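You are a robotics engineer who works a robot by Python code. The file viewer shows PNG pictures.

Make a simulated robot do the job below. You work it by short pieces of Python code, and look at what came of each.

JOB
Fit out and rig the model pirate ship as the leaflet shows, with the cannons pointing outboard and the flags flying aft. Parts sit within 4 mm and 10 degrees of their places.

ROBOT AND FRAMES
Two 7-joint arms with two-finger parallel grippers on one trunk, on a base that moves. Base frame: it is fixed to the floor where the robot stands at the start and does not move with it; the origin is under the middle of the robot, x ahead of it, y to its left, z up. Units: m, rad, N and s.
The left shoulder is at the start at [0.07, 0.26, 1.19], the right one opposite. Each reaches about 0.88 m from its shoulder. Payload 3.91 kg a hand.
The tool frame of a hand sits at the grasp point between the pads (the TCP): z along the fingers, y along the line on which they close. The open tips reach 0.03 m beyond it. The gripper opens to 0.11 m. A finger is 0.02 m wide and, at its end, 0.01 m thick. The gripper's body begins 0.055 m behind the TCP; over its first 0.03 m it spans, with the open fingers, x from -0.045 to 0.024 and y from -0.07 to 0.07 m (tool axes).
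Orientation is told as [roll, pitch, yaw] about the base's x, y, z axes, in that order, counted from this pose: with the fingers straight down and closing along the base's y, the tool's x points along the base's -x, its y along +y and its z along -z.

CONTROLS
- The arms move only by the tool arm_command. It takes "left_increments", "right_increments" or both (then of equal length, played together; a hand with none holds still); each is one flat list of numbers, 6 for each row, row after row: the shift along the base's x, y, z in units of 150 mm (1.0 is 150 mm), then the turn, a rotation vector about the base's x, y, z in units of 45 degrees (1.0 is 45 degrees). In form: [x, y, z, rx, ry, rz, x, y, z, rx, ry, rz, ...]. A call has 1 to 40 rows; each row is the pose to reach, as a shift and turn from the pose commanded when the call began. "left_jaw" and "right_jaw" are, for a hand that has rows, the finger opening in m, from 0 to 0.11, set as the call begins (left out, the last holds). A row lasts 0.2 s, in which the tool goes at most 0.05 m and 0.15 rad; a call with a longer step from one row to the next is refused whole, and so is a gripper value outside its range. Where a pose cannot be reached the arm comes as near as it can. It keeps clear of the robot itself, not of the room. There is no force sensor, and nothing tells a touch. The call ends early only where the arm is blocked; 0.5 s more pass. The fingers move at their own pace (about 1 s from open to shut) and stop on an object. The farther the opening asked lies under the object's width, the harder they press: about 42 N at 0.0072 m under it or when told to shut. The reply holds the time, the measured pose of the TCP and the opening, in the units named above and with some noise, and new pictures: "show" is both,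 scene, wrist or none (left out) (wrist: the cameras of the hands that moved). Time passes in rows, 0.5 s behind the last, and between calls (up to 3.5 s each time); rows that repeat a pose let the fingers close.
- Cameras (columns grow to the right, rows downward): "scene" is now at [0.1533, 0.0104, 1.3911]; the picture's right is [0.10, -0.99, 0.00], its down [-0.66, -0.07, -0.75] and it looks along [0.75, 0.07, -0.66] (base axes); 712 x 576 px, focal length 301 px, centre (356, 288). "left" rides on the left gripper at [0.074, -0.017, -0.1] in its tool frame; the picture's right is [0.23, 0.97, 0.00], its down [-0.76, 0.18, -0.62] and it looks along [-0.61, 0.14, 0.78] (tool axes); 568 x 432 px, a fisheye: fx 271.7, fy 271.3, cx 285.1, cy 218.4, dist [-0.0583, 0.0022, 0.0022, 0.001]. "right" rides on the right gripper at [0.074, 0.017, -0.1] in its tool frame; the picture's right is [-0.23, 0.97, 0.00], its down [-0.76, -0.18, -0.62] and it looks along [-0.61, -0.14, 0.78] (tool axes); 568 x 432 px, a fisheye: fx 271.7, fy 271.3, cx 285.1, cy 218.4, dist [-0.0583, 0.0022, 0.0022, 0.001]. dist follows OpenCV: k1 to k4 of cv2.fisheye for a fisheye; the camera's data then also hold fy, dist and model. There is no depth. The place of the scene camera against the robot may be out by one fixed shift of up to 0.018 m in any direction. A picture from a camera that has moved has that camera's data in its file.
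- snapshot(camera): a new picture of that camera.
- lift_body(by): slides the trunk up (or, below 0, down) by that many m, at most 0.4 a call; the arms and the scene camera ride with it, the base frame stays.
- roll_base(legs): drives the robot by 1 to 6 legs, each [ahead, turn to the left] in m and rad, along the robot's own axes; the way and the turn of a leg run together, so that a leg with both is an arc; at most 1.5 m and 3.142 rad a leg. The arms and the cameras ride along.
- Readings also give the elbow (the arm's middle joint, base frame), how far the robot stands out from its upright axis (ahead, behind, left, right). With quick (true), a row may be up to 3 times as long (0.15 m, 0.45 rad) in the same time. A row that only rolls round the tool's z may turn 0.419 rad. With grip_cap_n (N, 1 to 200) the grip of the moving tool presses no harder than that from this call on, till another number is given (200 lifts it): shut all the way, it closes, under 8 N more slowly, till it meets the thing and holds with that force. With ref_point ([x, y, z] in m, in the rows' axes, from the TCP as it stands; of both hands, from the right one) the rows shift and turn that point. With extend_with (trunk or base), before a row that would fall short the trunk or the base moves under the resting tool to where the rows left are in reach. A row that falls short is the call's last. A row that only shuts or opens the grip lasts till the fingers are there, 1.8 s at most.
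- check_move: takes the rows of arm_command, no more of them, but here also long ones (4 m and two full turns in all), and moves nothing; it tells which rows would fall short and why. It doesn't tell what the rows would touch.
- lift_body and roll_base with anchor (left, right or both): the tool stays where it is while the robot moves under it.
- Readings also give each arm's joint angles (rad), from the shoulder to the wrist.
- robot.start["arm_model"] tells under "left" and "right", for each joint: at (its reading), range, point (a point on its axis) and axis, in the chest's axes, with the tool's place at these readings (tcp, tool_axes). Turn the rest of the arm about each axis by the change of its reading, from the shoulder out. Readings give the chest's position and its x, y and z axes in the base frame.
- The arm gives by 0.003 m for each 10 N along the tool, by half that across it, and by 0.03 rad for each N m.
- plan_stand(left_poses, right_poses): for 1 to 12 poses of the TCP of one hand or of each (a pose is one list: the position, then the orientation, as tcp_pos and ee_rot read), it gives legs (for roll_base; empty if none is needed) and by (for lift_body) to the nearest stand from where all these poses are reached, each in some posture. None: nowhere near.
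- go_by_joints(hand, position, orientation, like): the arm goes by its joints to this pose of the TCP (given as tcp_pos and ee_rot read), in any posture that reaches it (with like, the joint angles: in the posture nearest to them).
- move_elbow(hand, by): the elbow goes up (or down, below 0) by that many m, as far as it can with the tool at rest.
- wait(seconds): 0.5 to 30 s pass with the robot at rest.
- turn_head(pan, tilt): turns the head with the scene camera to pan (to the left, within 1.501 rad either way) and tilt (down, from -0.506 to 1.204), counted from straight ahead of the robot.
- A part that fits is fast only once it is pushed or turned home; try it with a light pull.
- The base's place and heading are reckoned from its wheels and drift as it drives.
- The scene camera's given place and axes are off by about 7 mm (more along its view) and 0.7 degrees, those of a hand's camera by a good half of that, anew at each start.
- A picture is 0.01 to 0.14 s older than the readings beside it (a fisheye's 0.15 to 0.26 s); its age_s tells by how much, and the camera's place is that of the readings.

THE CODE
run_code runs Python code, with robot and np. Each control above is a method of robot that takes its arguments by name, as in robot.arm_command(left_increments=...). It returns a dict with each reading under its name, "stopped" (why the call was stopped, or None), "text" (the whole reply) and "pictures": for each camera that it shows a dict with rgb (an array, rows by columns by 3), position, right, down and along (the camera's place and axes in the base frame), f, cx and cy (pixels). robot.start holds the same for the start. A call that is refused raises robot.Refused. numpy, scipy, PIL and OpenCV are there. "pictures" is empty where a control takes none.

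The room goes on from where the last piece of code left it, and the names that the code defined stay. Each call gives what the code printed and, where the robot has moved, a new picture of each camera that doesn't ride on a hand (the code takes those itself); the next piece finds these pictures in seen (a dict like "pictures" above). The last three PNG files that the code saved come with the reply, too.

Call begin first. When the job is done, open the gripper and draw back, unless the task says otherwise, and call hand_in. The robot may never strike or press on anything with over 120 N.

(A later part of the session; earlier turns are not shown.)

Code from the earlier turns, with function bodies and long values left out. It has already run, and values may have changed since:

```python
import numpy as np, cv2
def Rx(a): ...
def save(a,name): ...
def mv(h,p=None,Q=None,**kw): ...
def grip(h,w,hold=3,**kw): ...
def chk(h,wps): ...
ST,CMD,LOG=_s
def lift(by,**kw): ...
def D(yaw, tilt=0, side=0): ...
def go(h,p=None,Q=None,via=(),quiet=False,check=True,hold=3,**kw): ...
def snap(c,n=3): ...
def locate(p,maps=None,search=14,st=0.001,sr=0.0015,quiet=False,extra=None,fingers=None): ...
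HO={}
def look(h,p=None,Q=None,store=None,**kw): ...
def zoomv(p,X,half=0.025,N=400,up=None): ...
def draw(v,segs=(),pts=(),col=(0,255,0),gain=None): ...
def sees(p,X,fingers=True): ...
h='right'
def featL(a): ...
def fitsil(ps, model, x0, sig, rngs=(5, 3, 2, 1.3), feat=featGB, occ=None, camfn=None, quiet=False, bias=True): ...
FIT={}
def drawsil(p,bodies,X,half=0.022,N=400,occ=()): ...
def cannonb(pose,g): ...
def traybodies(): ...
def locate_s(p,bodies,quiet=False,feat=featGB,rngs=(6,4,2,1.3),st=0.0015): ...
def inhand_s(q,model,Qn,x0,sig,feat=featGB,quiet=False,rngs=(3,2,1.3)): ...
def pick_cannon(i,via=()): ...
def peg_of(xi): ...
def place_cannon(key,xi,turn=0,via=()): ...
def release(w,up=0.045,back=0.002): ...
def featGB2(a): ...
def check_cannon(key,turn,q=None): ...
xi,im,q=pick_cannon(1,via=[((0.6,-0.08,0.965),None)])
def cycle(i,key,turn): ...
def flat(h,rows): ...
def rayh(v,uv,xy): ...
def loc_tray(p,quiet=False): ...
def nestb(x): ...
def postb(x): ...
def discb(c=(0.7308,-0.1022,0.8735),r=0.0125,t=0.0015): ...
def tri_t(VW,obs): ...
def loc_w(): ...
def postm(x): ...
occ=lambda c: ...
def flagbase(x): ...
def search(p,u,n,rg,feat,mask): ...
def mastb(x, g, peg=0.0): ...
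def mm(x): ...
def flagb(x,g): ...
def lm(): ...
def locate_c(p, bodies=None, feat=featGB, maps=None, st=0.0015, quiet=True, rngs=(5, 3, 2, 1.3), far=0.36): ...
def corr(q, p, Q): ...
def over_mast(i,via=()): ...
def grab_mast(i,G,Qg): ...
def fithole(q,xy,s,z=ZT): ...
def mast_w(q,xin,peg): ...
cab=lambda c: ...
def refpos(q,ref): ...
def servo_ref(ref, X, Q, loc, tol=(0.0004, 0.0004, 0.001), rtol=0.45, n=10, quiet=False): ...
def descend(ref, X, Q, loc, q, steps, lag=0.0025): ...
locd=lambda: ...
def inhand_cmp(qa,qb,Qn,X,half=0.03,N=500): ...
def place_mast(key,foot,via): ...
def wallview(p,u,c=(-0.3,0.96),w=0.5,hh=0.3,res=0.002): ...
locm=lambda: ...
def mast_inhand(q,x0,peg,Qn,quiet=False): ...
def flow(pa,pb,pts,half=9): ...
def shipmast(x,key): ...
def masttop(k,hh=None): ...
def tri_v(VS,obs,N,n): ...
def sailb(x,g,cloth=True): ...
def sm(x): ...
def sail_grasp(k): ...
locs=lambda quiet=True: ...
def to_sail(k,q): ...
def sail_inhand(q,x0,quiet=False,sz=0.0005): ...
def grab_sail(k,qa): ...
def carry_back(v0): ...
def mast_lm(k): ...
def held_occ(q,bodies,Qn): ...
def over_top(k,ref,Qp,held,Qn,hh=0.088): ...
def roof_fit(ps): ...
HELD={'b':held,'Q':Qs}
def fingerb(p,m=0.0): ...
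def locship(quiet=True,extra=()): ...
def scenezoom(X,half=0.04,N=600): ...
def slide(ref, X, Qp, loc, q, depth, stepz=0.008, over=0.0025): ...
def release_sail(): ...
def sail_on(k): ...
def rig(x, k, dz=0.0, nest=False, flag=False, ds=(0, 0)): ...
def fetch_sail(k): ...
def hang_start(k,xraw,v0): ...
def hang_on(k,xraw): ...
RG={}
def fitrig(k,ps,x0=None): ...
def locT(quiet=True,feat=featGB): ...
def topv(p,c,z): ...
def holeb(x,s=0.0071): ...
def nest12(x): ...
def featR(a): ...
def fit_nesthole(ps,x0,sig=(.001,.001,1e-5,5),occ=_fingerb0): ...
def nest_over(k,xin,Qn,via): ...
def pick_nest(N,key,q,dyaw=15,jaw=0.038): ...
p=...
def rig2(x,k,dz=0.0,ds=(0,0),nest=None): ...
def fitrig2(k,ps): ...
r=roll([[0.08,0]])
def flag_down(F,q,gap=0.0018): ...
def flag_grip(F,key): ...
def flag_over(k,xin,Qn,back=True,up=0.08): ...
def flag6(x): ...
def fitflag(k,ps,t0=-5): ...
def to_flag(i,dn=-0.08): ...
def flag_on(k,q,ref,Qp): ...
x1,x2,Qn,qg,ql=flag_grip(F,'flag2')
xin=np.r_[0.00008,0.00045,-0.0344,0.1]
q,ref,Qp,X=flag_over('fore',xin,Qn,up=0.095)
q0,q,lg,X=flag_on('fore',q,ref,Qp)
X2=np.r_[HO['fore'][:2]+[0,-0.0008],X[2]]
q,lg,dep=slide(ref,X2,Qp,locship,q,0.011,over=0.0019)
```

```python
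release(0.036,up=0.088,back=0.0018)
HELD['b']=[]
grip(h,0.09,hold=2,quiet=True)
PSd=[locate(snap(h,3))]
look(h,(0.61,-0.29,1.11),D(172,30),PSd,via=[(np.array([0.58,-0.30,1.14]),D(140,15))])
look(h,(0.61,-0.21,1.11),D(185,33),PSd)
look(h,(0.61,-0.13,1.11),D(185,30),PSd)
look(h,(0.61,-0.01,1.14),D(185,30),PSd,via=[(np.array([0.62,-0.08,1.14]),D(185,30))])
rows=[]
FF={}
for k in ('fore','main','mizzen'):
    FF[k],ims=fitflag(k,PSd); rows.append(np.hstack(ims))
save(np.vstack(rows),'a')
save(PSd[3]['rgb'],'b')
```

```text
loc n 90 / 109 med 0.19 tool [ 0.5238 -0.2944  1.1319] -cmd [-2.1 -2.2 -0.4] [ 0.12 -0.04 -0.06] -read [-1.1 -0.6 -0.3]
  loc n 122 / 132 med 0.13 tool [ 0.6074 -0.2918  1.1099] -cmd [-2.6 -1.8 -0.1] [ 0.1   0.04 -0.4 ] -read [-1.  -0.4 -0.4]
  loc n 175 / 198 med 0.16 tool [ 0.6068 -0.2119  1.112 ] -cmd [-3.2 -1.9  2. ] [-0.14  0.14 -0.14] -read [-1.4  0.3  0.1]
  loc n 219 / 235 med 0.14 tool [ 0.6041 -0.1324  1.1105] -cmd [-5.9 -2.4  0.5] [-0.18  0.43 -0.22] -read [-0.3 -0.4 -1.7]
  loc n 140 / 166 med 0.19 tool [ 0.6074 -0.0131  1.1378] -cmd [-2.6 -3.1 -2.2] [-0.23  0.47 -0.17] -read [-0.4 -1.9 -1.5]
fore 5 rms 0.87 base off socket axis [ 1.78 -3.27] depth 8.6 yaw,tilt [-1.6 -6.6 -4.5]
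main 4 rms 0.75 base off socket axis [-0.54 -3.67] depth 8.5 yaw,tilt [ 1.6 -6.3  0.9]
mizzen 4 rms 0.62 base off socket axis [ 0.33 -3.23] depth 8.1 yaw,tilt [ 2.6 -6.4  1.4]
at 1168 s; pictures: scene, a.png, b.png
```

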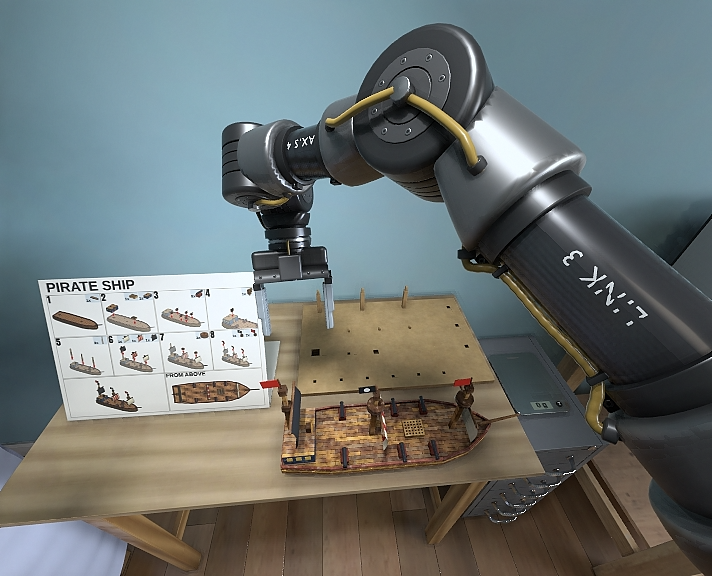

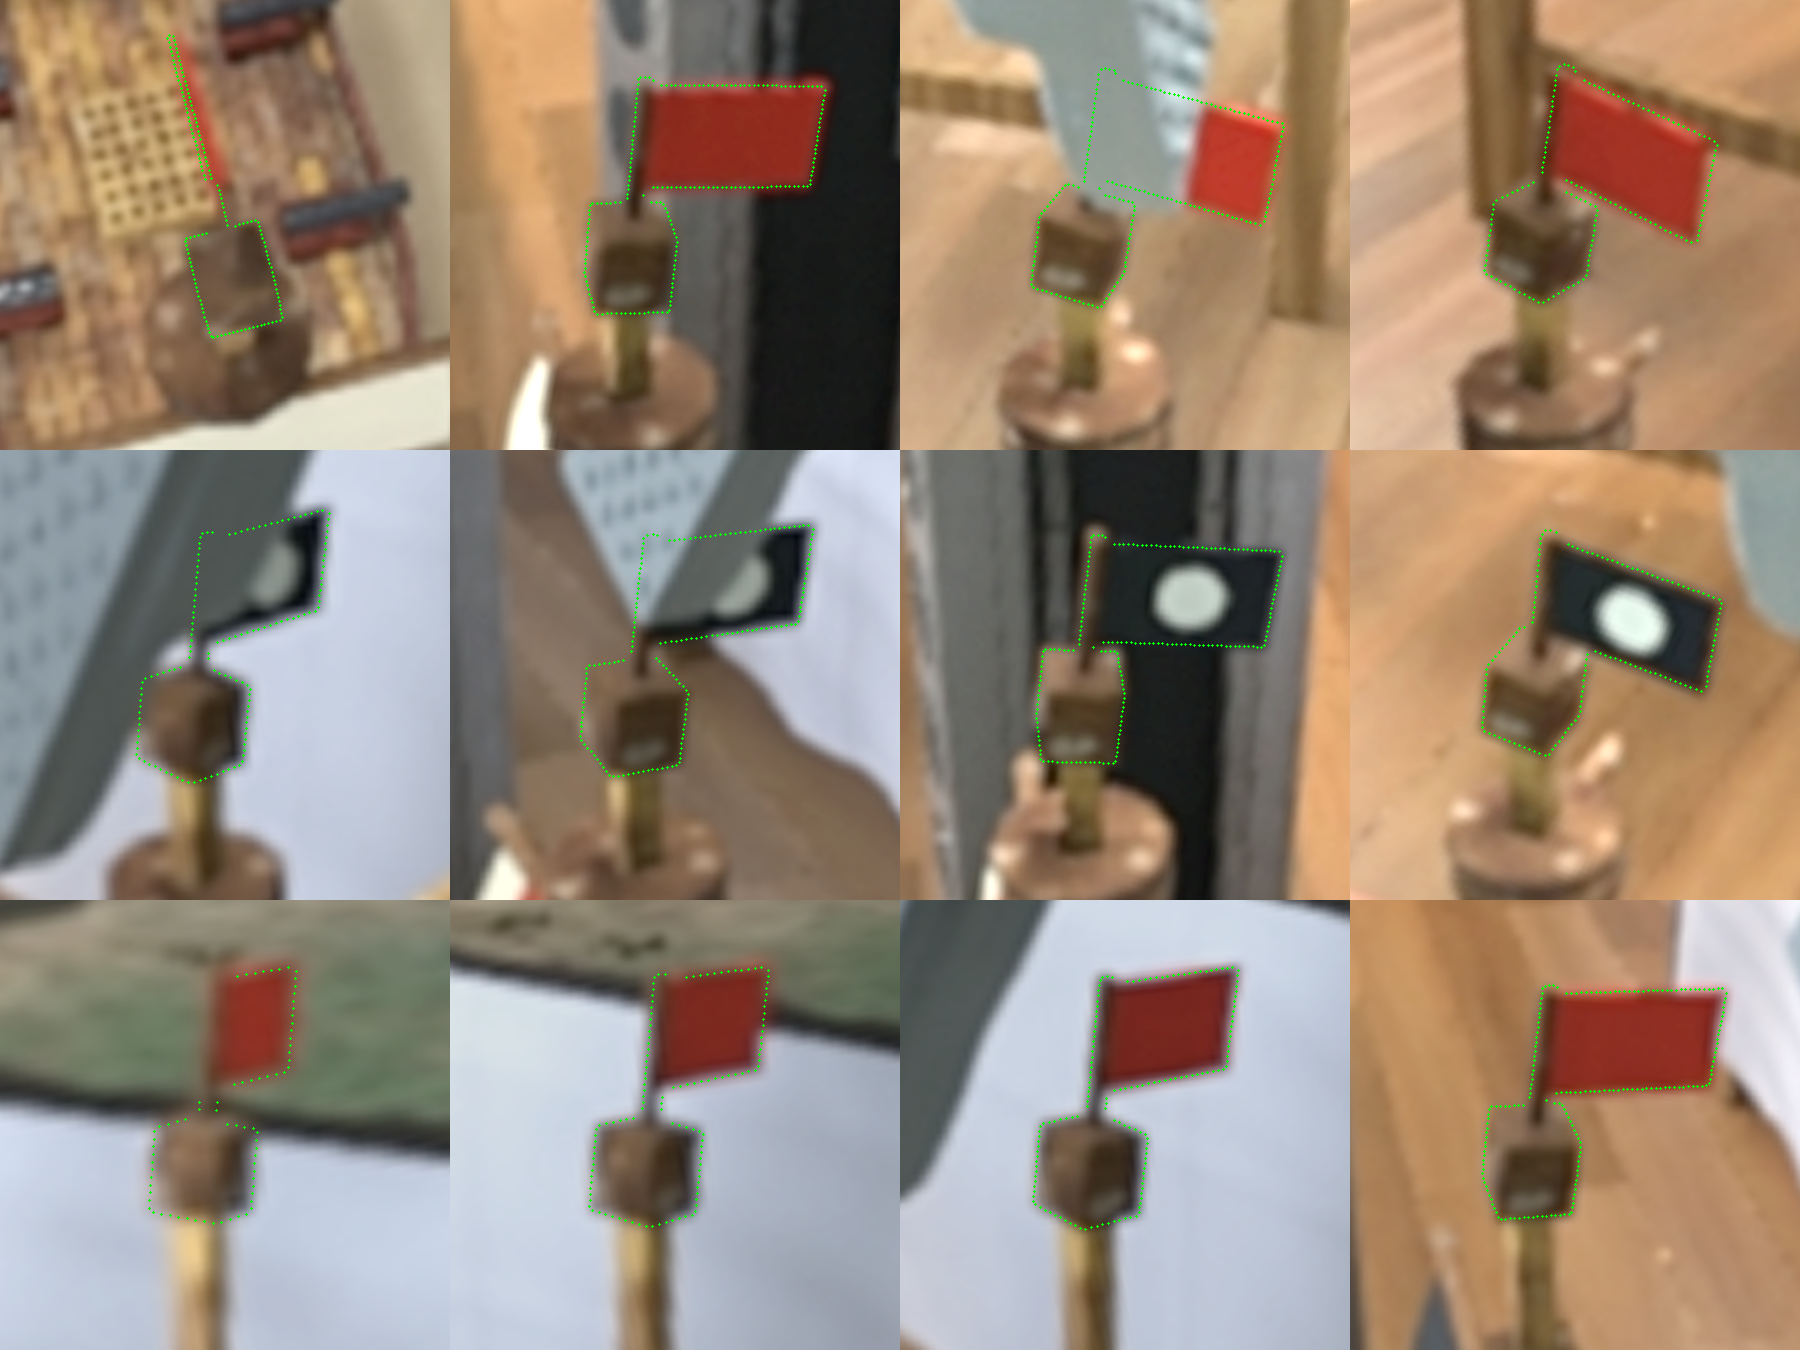

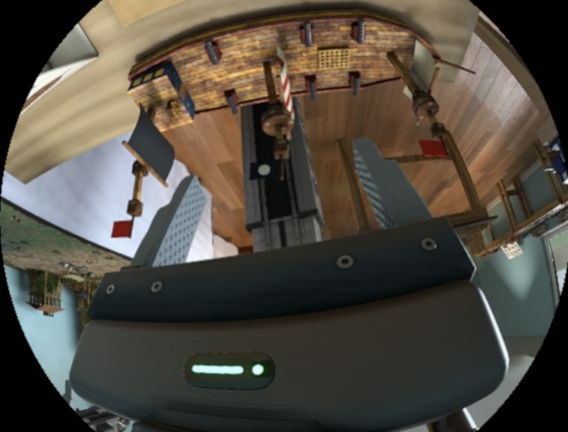

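```python
PSe=[]
go(h,(0.60,-0.03,1.18),D(140,12),quiet=True)
look(h,(0.52,-0.015,1.16),D(100,10),PSe)
look(h,(0.52,-0.06,1.15),D(100,22),PSe)
look(h,(0.52,-0.17,1.125),D(100,10),PSe,via=[(np.array([0.52,-0.14,1.15]),D(100,15))])
look(h,(0.52,-0.21,1.12),D(100,22),PSe)
print(chk(h,[(np.array([0.52,-0.33,1.125]),D(100,10)),(np.array([0.52,-0.36,1.12]),D(100,20))])['text'])
look(h,(0.52,-0.33,1.125),D(100,10),PSe)
look(h,(0.52,-0.36,1.12),D(100,20),PSe)
def fitflag2(k,ps,show):
    x0=FF[k].copy()
    ps=[p for p in ps if sees(p,masttop(k),False) and np.linalg.norm(p['position']-masttop(k))<0.30]
    x=fitsil(ps,flag6,x0,[.002,.002,.002,6,6,6],rngs=(4,3,2,1.3),feat=None,occ=fingerb,bias=False,quiet=True)
    print(k,len(ps),'rms %.2f'%FIT['rms'],'base off socket axis',np.round((x[:2]-HO[k][:2])*1e3,2),'depth %.1f'%((masttop(k)[2]-x[2])*1e3),'yaw,tilt',np.round(x[3:],1))
    return x,[drawsil(p,flag6(x),x[:3]+[0,0.004,0.008],0.035,450) for p in show]
rows=[]
for k,sh in (('mizzen',PSe[0:2]),('main',PSe[2:4]),('fore',PSe[4:6])):
    FF[k],ims=fitflag2(k,PSd[1:]+PSe,sh); rows.append(np.vstack(ims))
save(np.hstack(rows),'a')
```

```text
loc n 72 / 81 med 0.22 tool [ 0.5164 -0.0178  1.1613] -cmd [-3.6 -2.8  1.3] [ 0.21  0.19 -0.28] -read [-1.8 -2.6 -0.6]
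  loc n 57 / 65 med 0.22 tool [ 0.5157 -0.0641  1.1509] -cmd [-4.3 -4.1  0.9] [-0.12  0.13 -0.29] -read [-1.6 -3.  -0.5]
  loc n 91 / 113 med 0.21 tool [ 0.5177 -0.1705  1.1257] -cmd [-2.3 -0.5  0.7] [ 0.14  0.12 -0.19] -read [-1.5 -2.1  0.4]
  loc n 83 / 92 med 0.20 tool [ 0.5188 -0.2118  1.1237] -cmd [-1.2 -1.8  3.7] [ 0.03 -0.05 -0.26] -read [-1.2 -4.3  0.1]
every row is in reach
every row is in reach
  loc n 41 / 51 med 0.21 tool [ 0.5156 -0.3327  1.1272] -cmd [-4.4 -2.7  2.2] [ 0.07 -0.02 -0.14] -read [-0.2 -2.2 -0.6]
  loc n 35 / 42 med 0.18 tool [ 0.5159 -0.3626  1.121 ] -cmd [-4.1 -2.6  1. ] [-0.17 -0.01 -0.05] -read [-0.8 -3.1 -0.2]
mizzen 4 rms 0.63 base off socket axis [ 0.18 -3.14] depth 8.4 yaw,tilt [ 1.7 -6.2  1. ]
main 5 rms 0.83 base off socket axis [-0.52 -3.64] depth 8.6 yaw,tilt [ 1.7 -6.6  0.4]
fore 5 rms 0.89 base off socket axis [ 1.5  -3.18] depth 8.6 yaw,tilt [-2.6 -6.5 -4.6]
at 1180 s; pictures: scene, a.png
```

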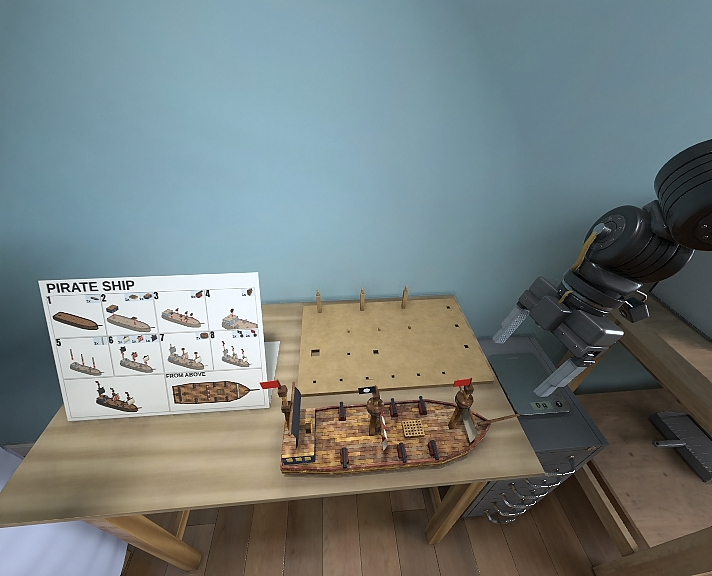

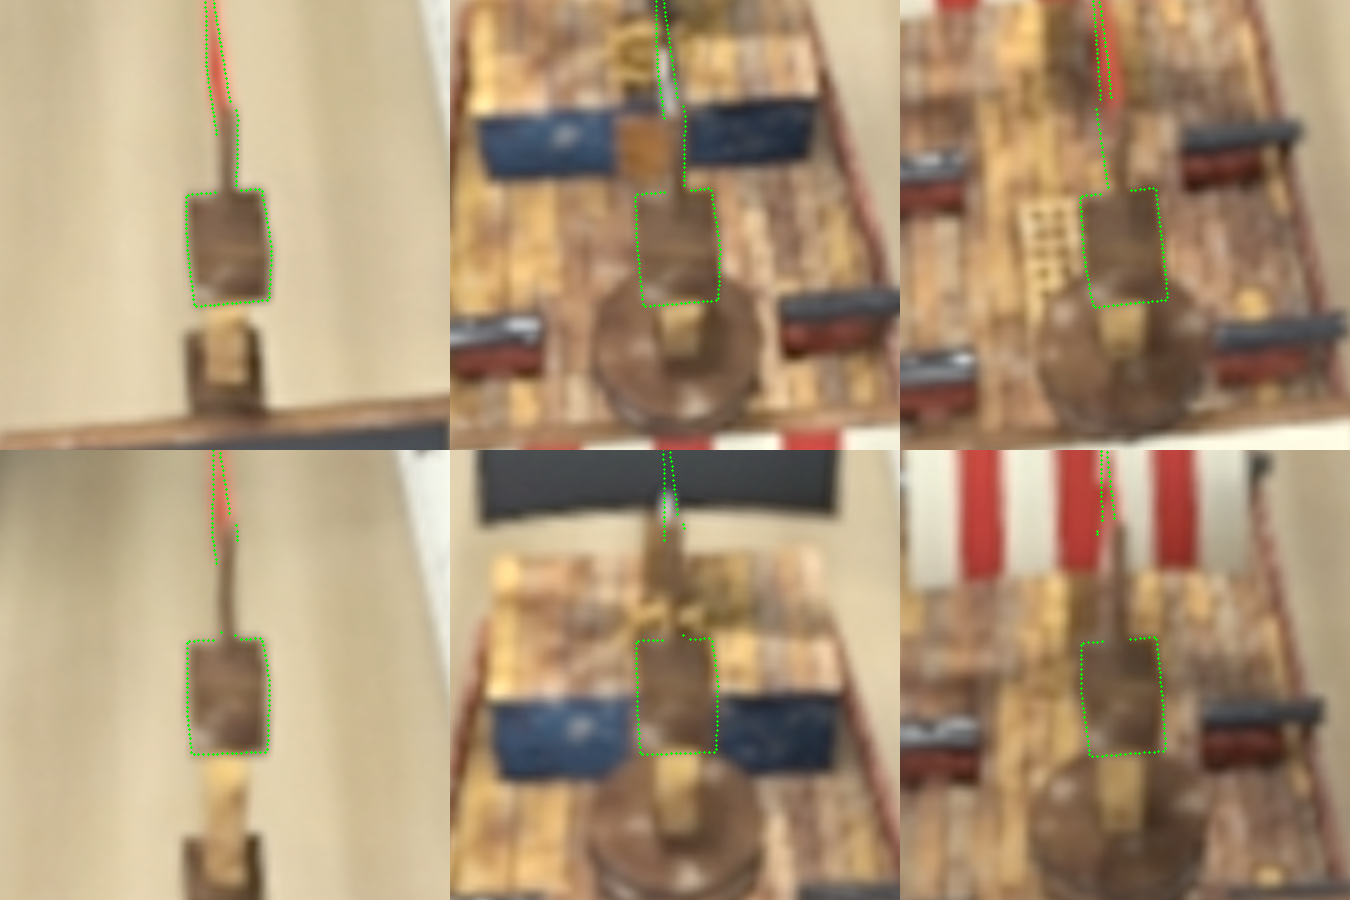

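```python
def fitflag3(k,ps,x0,feat=None,rngs=(2.5,2,1.3)):
    x=fitsil(ps,flag6,x0,[.002,.002,.001,6,6,6],rngs=rngs,feat=feat,occ=fingerb,bias=False,quiet=True)
    print(k,len(ps),'n',FIT['n'],'rms %.2f'%FIT['rms'],'base off socket axis',np.round((x[:2]-HO[k][:2])*1e3,2),'depth %.1f'%((masttop(k)[2]-x[2])*1e3),'yaw,tilt',np.round(x[3:],1))
    return x
ps=[PSd[1],PSd[3],PSe[4],PSe[5]]
for t in (-1.5,0,1.5):
    x0=FF['fore'].copy(); x0[5]=t; x0[3]=0; x0[0]-=0.0004
    x=fitflag3('fore',ps,x0)
x0=FF['fore'].copy(); x0[5]=-1; x0[3]=0; x0[0]-=0.0004
x=fitflag3('fore',ps,x0)
save(np.vstack([np.hstack([drawsil(p,flag6(x),x[:3]+[0,0.006,0.016],0.028,450) for p in ps]),np.hstack([zoomv(p,x[:3]+[0,0.006,0.016],0.028,450)['rgb'] for p in ps])]),'a')
```

```text
fore 4 n 343 rms 0.96 base off socket axis [ 0.54 -3.34] depth 8.5 yaw,tilt [ 0.9 -7.5  0.4]
fore 4 n 339 rms 0.95 base off socket axis [ 0.54 -3.32] depth 8.5 yaw,tilt [ 0.8 -7.5  0.4]
fore 4 n 332 rms 0.96 base off socket axis [ 0.5  -3.32] depth 8.5 yaw,tilt [ 0.8 -7.4  0.7]
fore 4 n 343 rms 0.96 base off socket axis [ 0.54 -3.34] depth 8.5 yaw,tilt [ 0.9 -7.6  0.4]
at 1180 s; pictures: a.png
```

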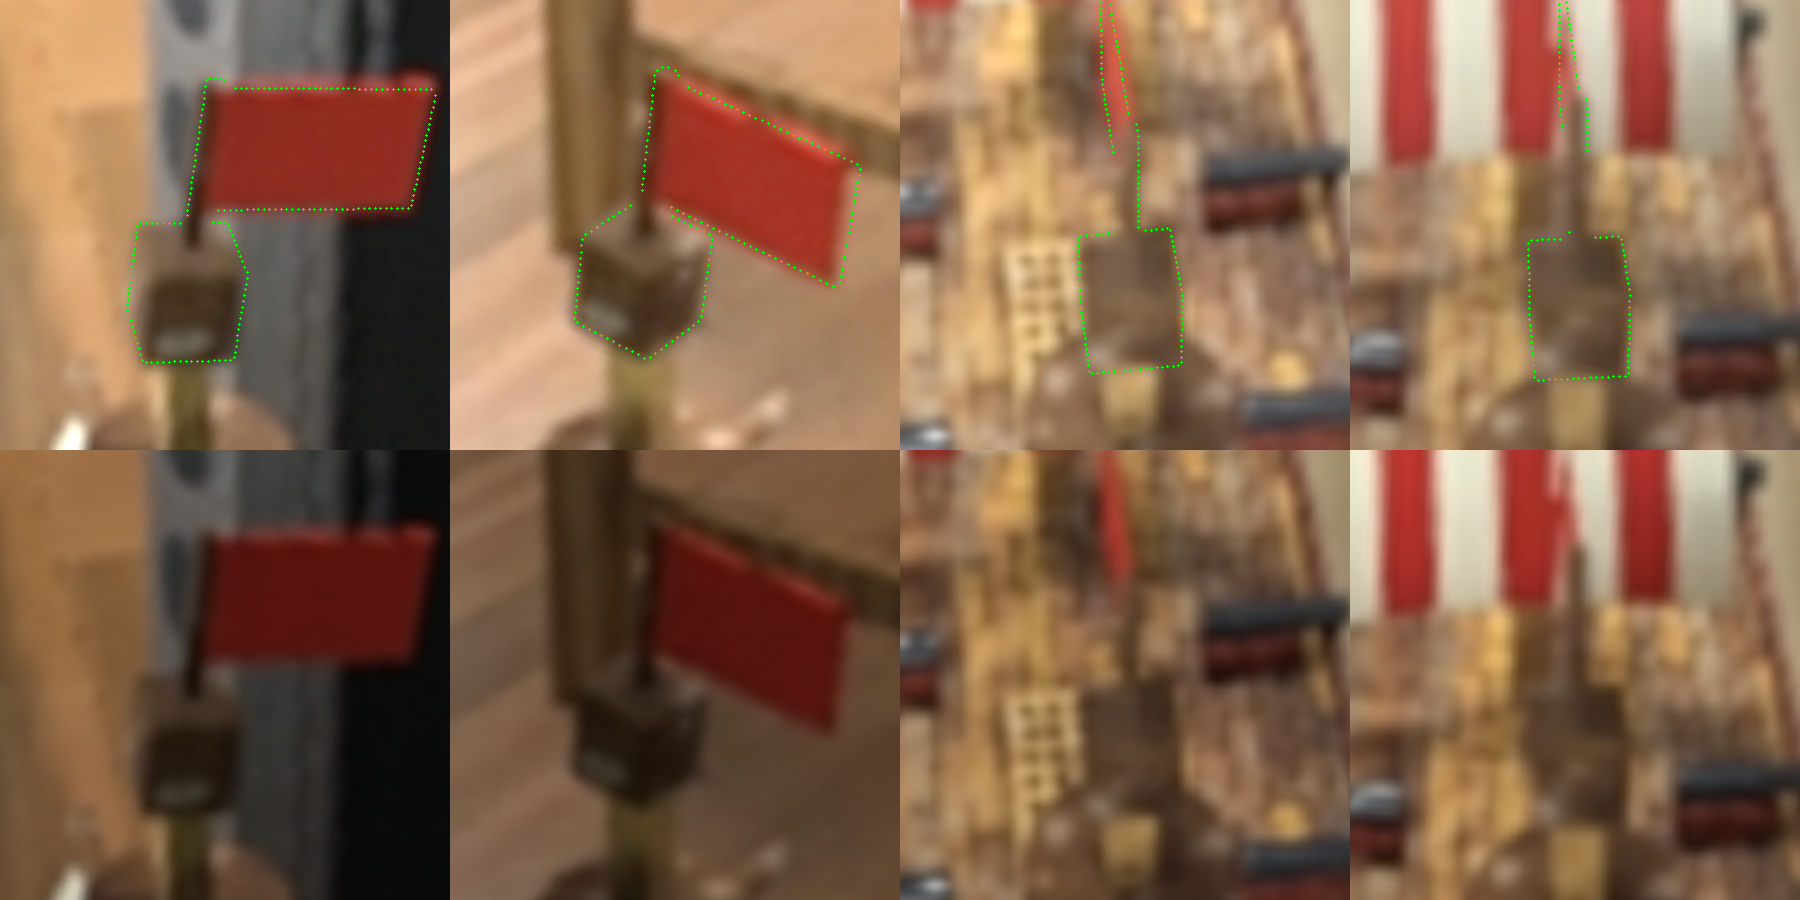

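```python
for k in RG: print(k,np.round(RG[k][3:],3))
PSf=[]
look(h,(0.54,-0.30,1.16),D(120,5),PSf)
look(h,(0.64,-0.22,1.10),D(180,22),PSf,via=[(np.array([0.61,-0.26,1.15]),D(160,15))])
look(h,(0.65,-0.07,1.12),D(185,22),PSf)
def big(p,X,half,N=900):
    z=zoomv(p,np.array(X),half,N); return draw(z)
save(np.hstack([big(PSf[1],(0.52,-0.23,0.94),0.14),big(PSf[2],(0.52,-0.06,0.96),0.14)]),'a')
save(big(PSf[0],(0.52,-0.2,0.9),0.15),'b')
```

```text
main [ 0.129  1.081 -0.185 -0.    -1.772  1.266]
fore [ 0.074  1.309 -0.11  -0.001 -2.147 -1.043]
mizzen [ 0.336  1.241  0.082  0.001 -1.098  0.007]
  loc n 81 / 92 med 0.17 tool [ 0.535  -0.3005  1.1593] -cmd [-5.  -0.5 -0.7] [ 0.26 -0.22 -0.21] -read [-0.9 -1.2  0.5]
  loc n 130 / 153 med 0.18 tool [ 0.6363 -0.2222  1.1003] -cmd [-3.7 -2.2  0.3] [-0.09  0.27 -0.19] -read [-1.7 -0.1 -0.8]
  loc n 110 / 129 med 0.18 tool [ 0.6462 -0.0708  1.1213] -cmd [-3.8 -0.8  1.3] [-0.05 -0.08 -0.17] -read [-2.7 -1.6 -1. ]
at 1186 s; pictures: scene, a.png, b.png
```

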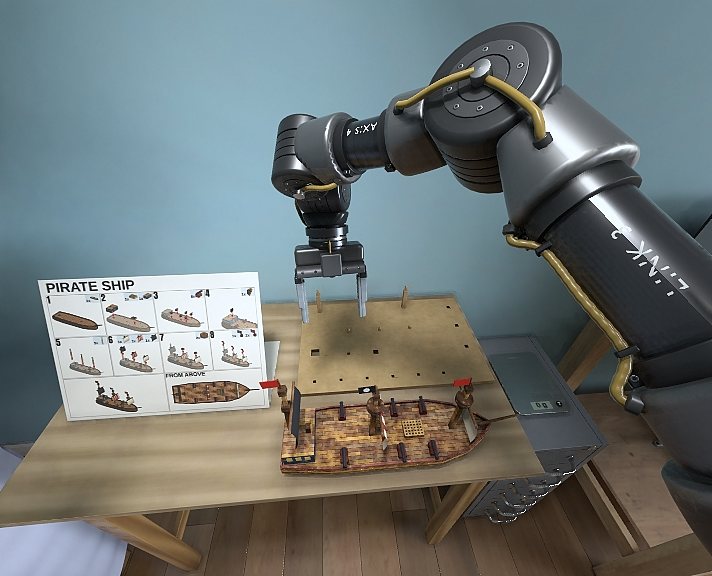

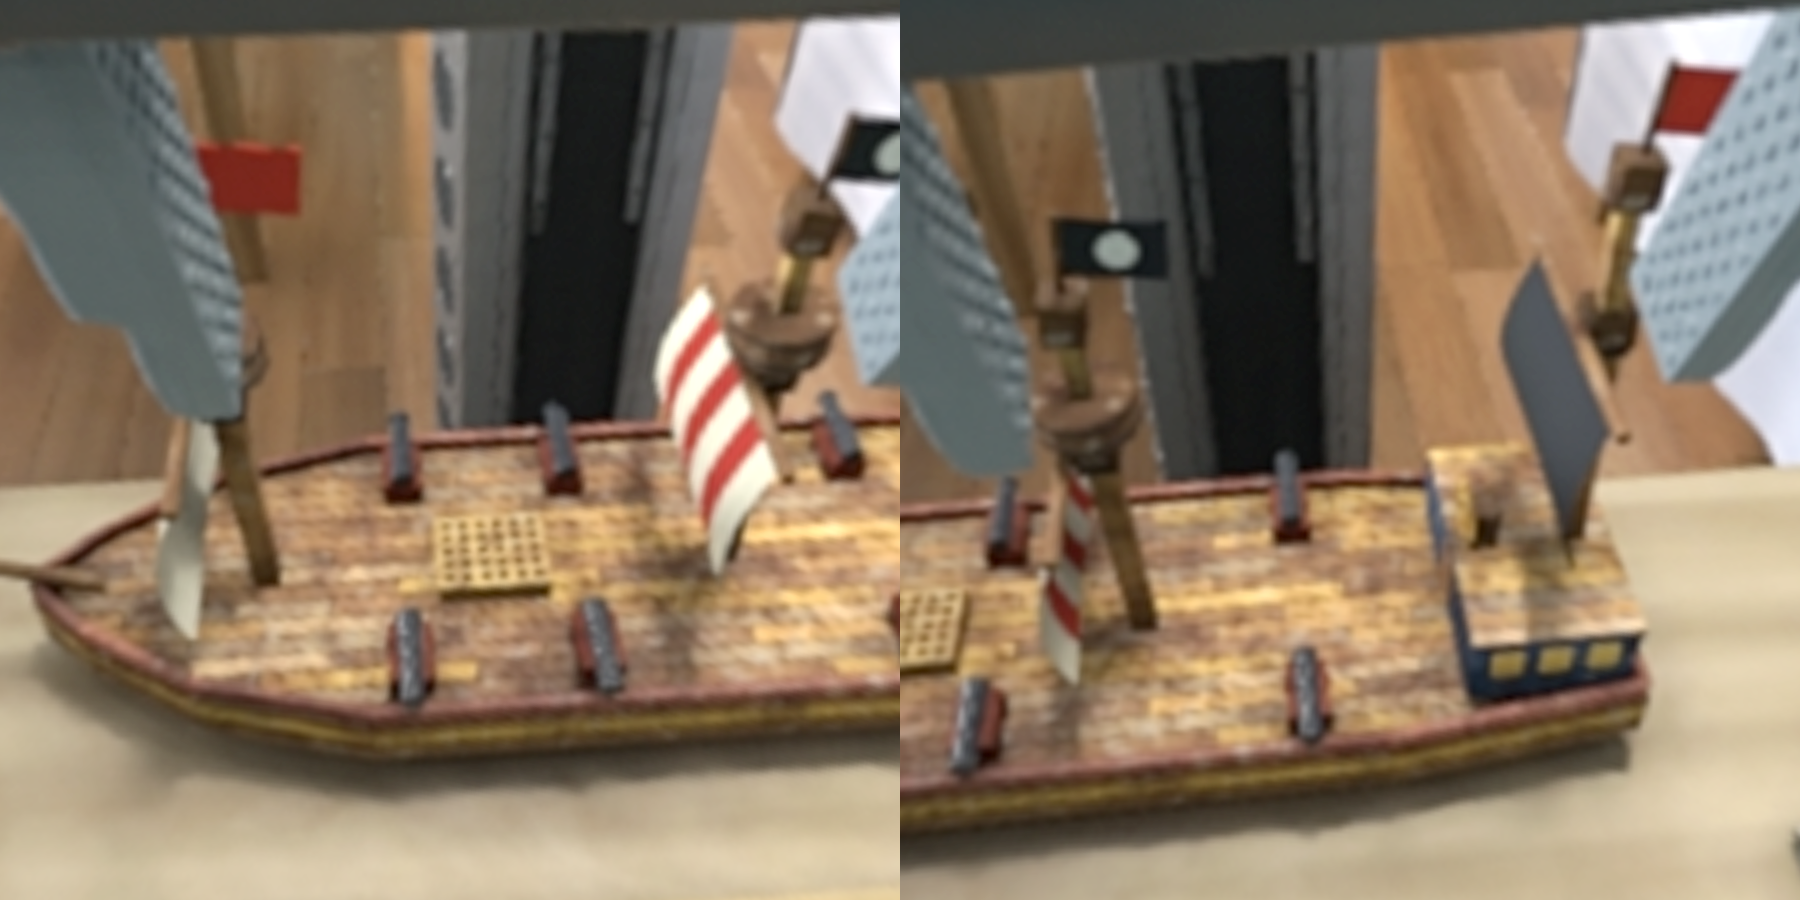

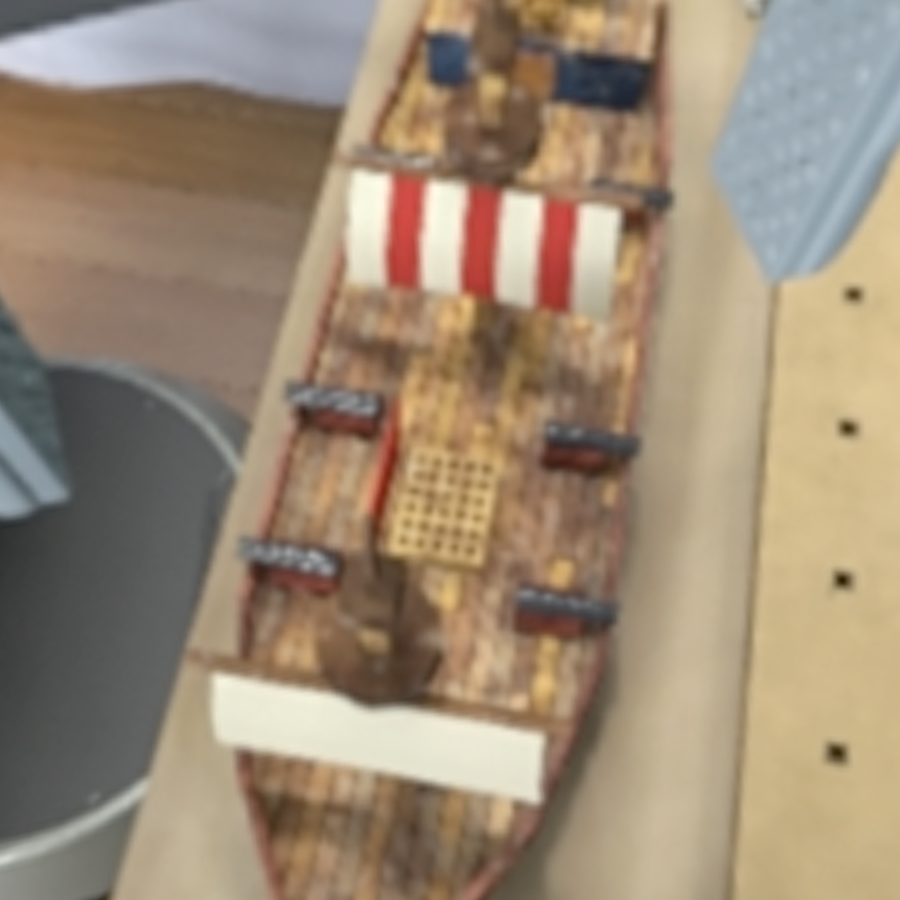

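```python
go(h,(0.64,-0.15,1.22),D(150,10),jaw=0.11,quiet=True)
w=[(np.array([0.58,-0.30,1.28]),D(110,10)),(np.array([0.50,-0.45,1.30]),D(80,10))]
print(chk(h,w)['text'])
go(h,*w[1],via=[w[0]])
r=robot.wait(seconds=20)
p=robot.snapshot(camera='scene')['pictures']['scene']
import cv2
im=p['rgb']
save(cv2.resize(im[350:490,245:535],None,fx=5,fy=5,interpolation=cv2.INTER_CUBIC),'a')
save(cv2.resize(im[265:425,30:280],None,fx=6,fy=6,interpolation=cv2.INTER_CUBIC),'b')
print(r['right_gripper_width'],r['left_gripper_width'])
```

```text
right hand would fall short: row 8, 9 (row 8: joint 1, 5 at its end (1 is at the shoulder); short by 0.003 m and 0.0 rad; another posture of the arm reaches the last pose; with extend_with the robot looks for a place from which the rows are in reach)
right hand would fall short: row 8, 9 (row 8: joint 1, 5 at its end (1 is at the shoulder); short by 0.003 m and 0.0 rad; another posture of the arm reaches the last pose; with extend_with the robot looks for a place from which the rows are in reach)
Traceback (most recent call last):
  File "code155", line 4, in <module>
    go(h,*w[1],via=[w[0]])
    ~~^^^^^^^^^^^^^^^^^^^^
RuntimeError: check: right hand would fall short: row 8, 9 (row 8: joint 1, 5 at its end (1 is at the shoulder); short by 0.003 m and 0.0 rad; another posture of the arm reaches the last pose; with extend_with the robot looks for a place from which the rows are in reach)
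at 1188 s; pictures: scene
```

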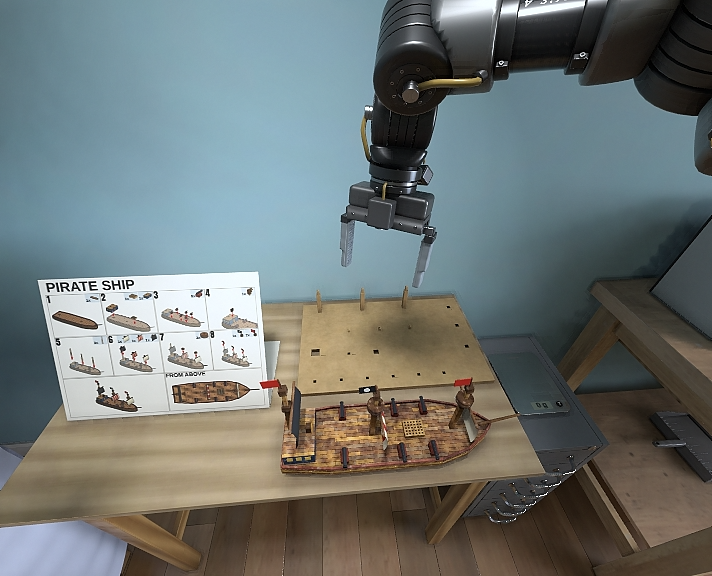

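```python
go(h,(0.60,-0.30,1.27),D(115,10))
lift(0.05)
r=robot.wait(seconds=20)
p=robot.snapshot(camera='scene')['pictures']['scene']
import cv2
im=p['rgb']
save(cv2.resize(im[365:515,245:535],None,fx=5,fy=5,interpolation=cv2.INTER_CUBIC),'a')
save(cv2.resize(im[290:450,40:290],None,fx=6,fy=6,interpolation=cv2.INTER_CUBIC),'b')
print(r['right_gripper_width'],r['left_gripper_width'])
```

```text
right -> [ 0.6  -0.3   1.27] err [-5.4 -4.6 -0.1] [ 0.12 -0.32 -0.11] w 0.1095 q [ 2.55  0.74 -2.21  1.88 -1.31  0.79  0.8 ]
lift None [0.1074, -0.0493, 1.3311] [0.3045, 0.3437, 1.354] [0.6559, -0.1304, 1.3206]
0.1095 0.1102
at 1212 s; pictures: scene, a.png, b.png
```

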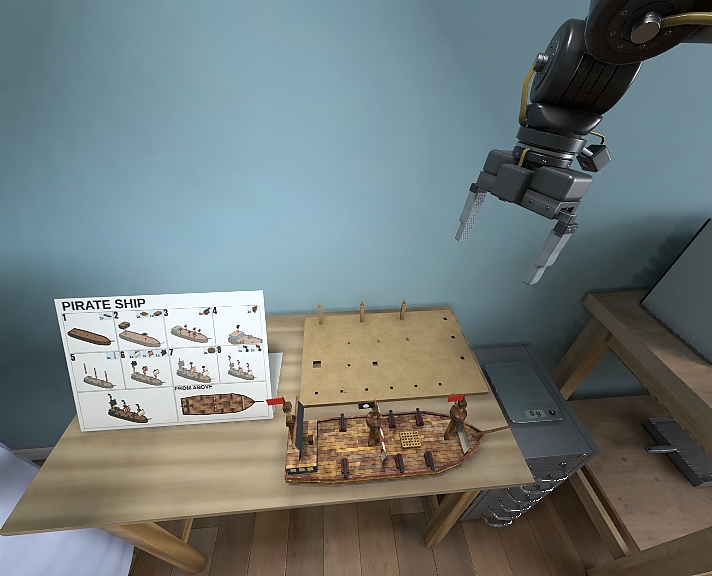

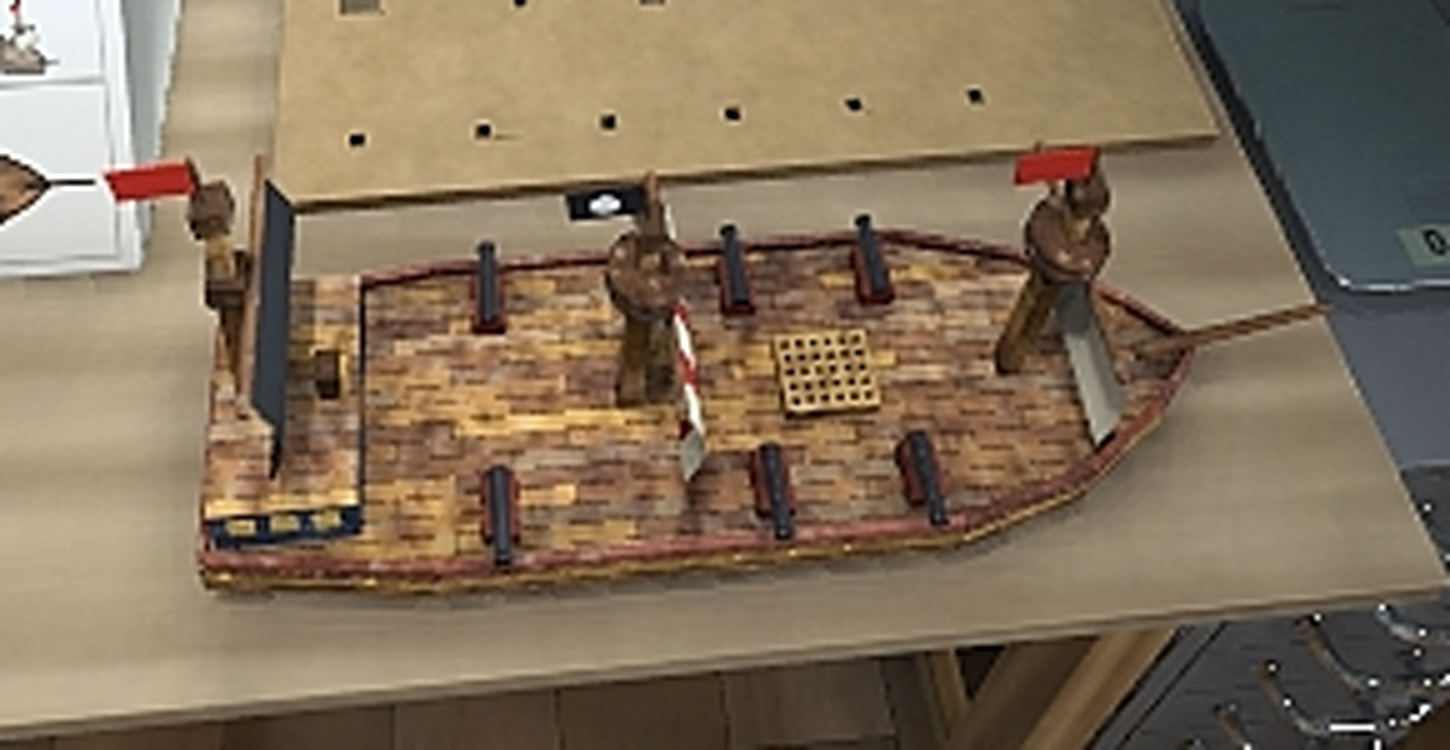

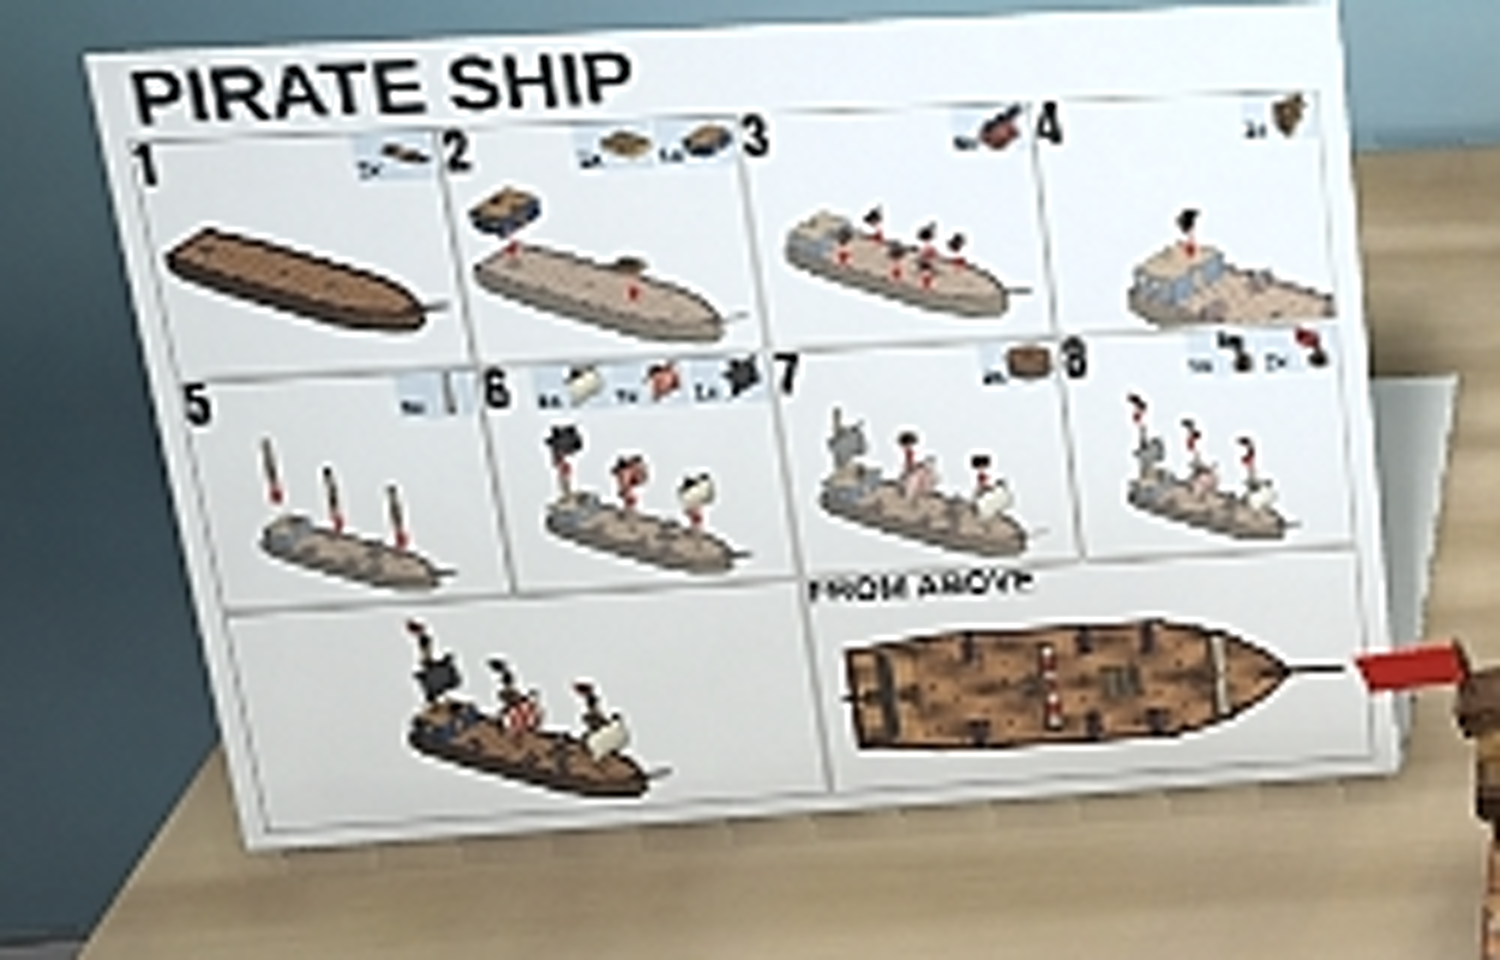

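Request:
hand_in()

```text
Handed in.
```

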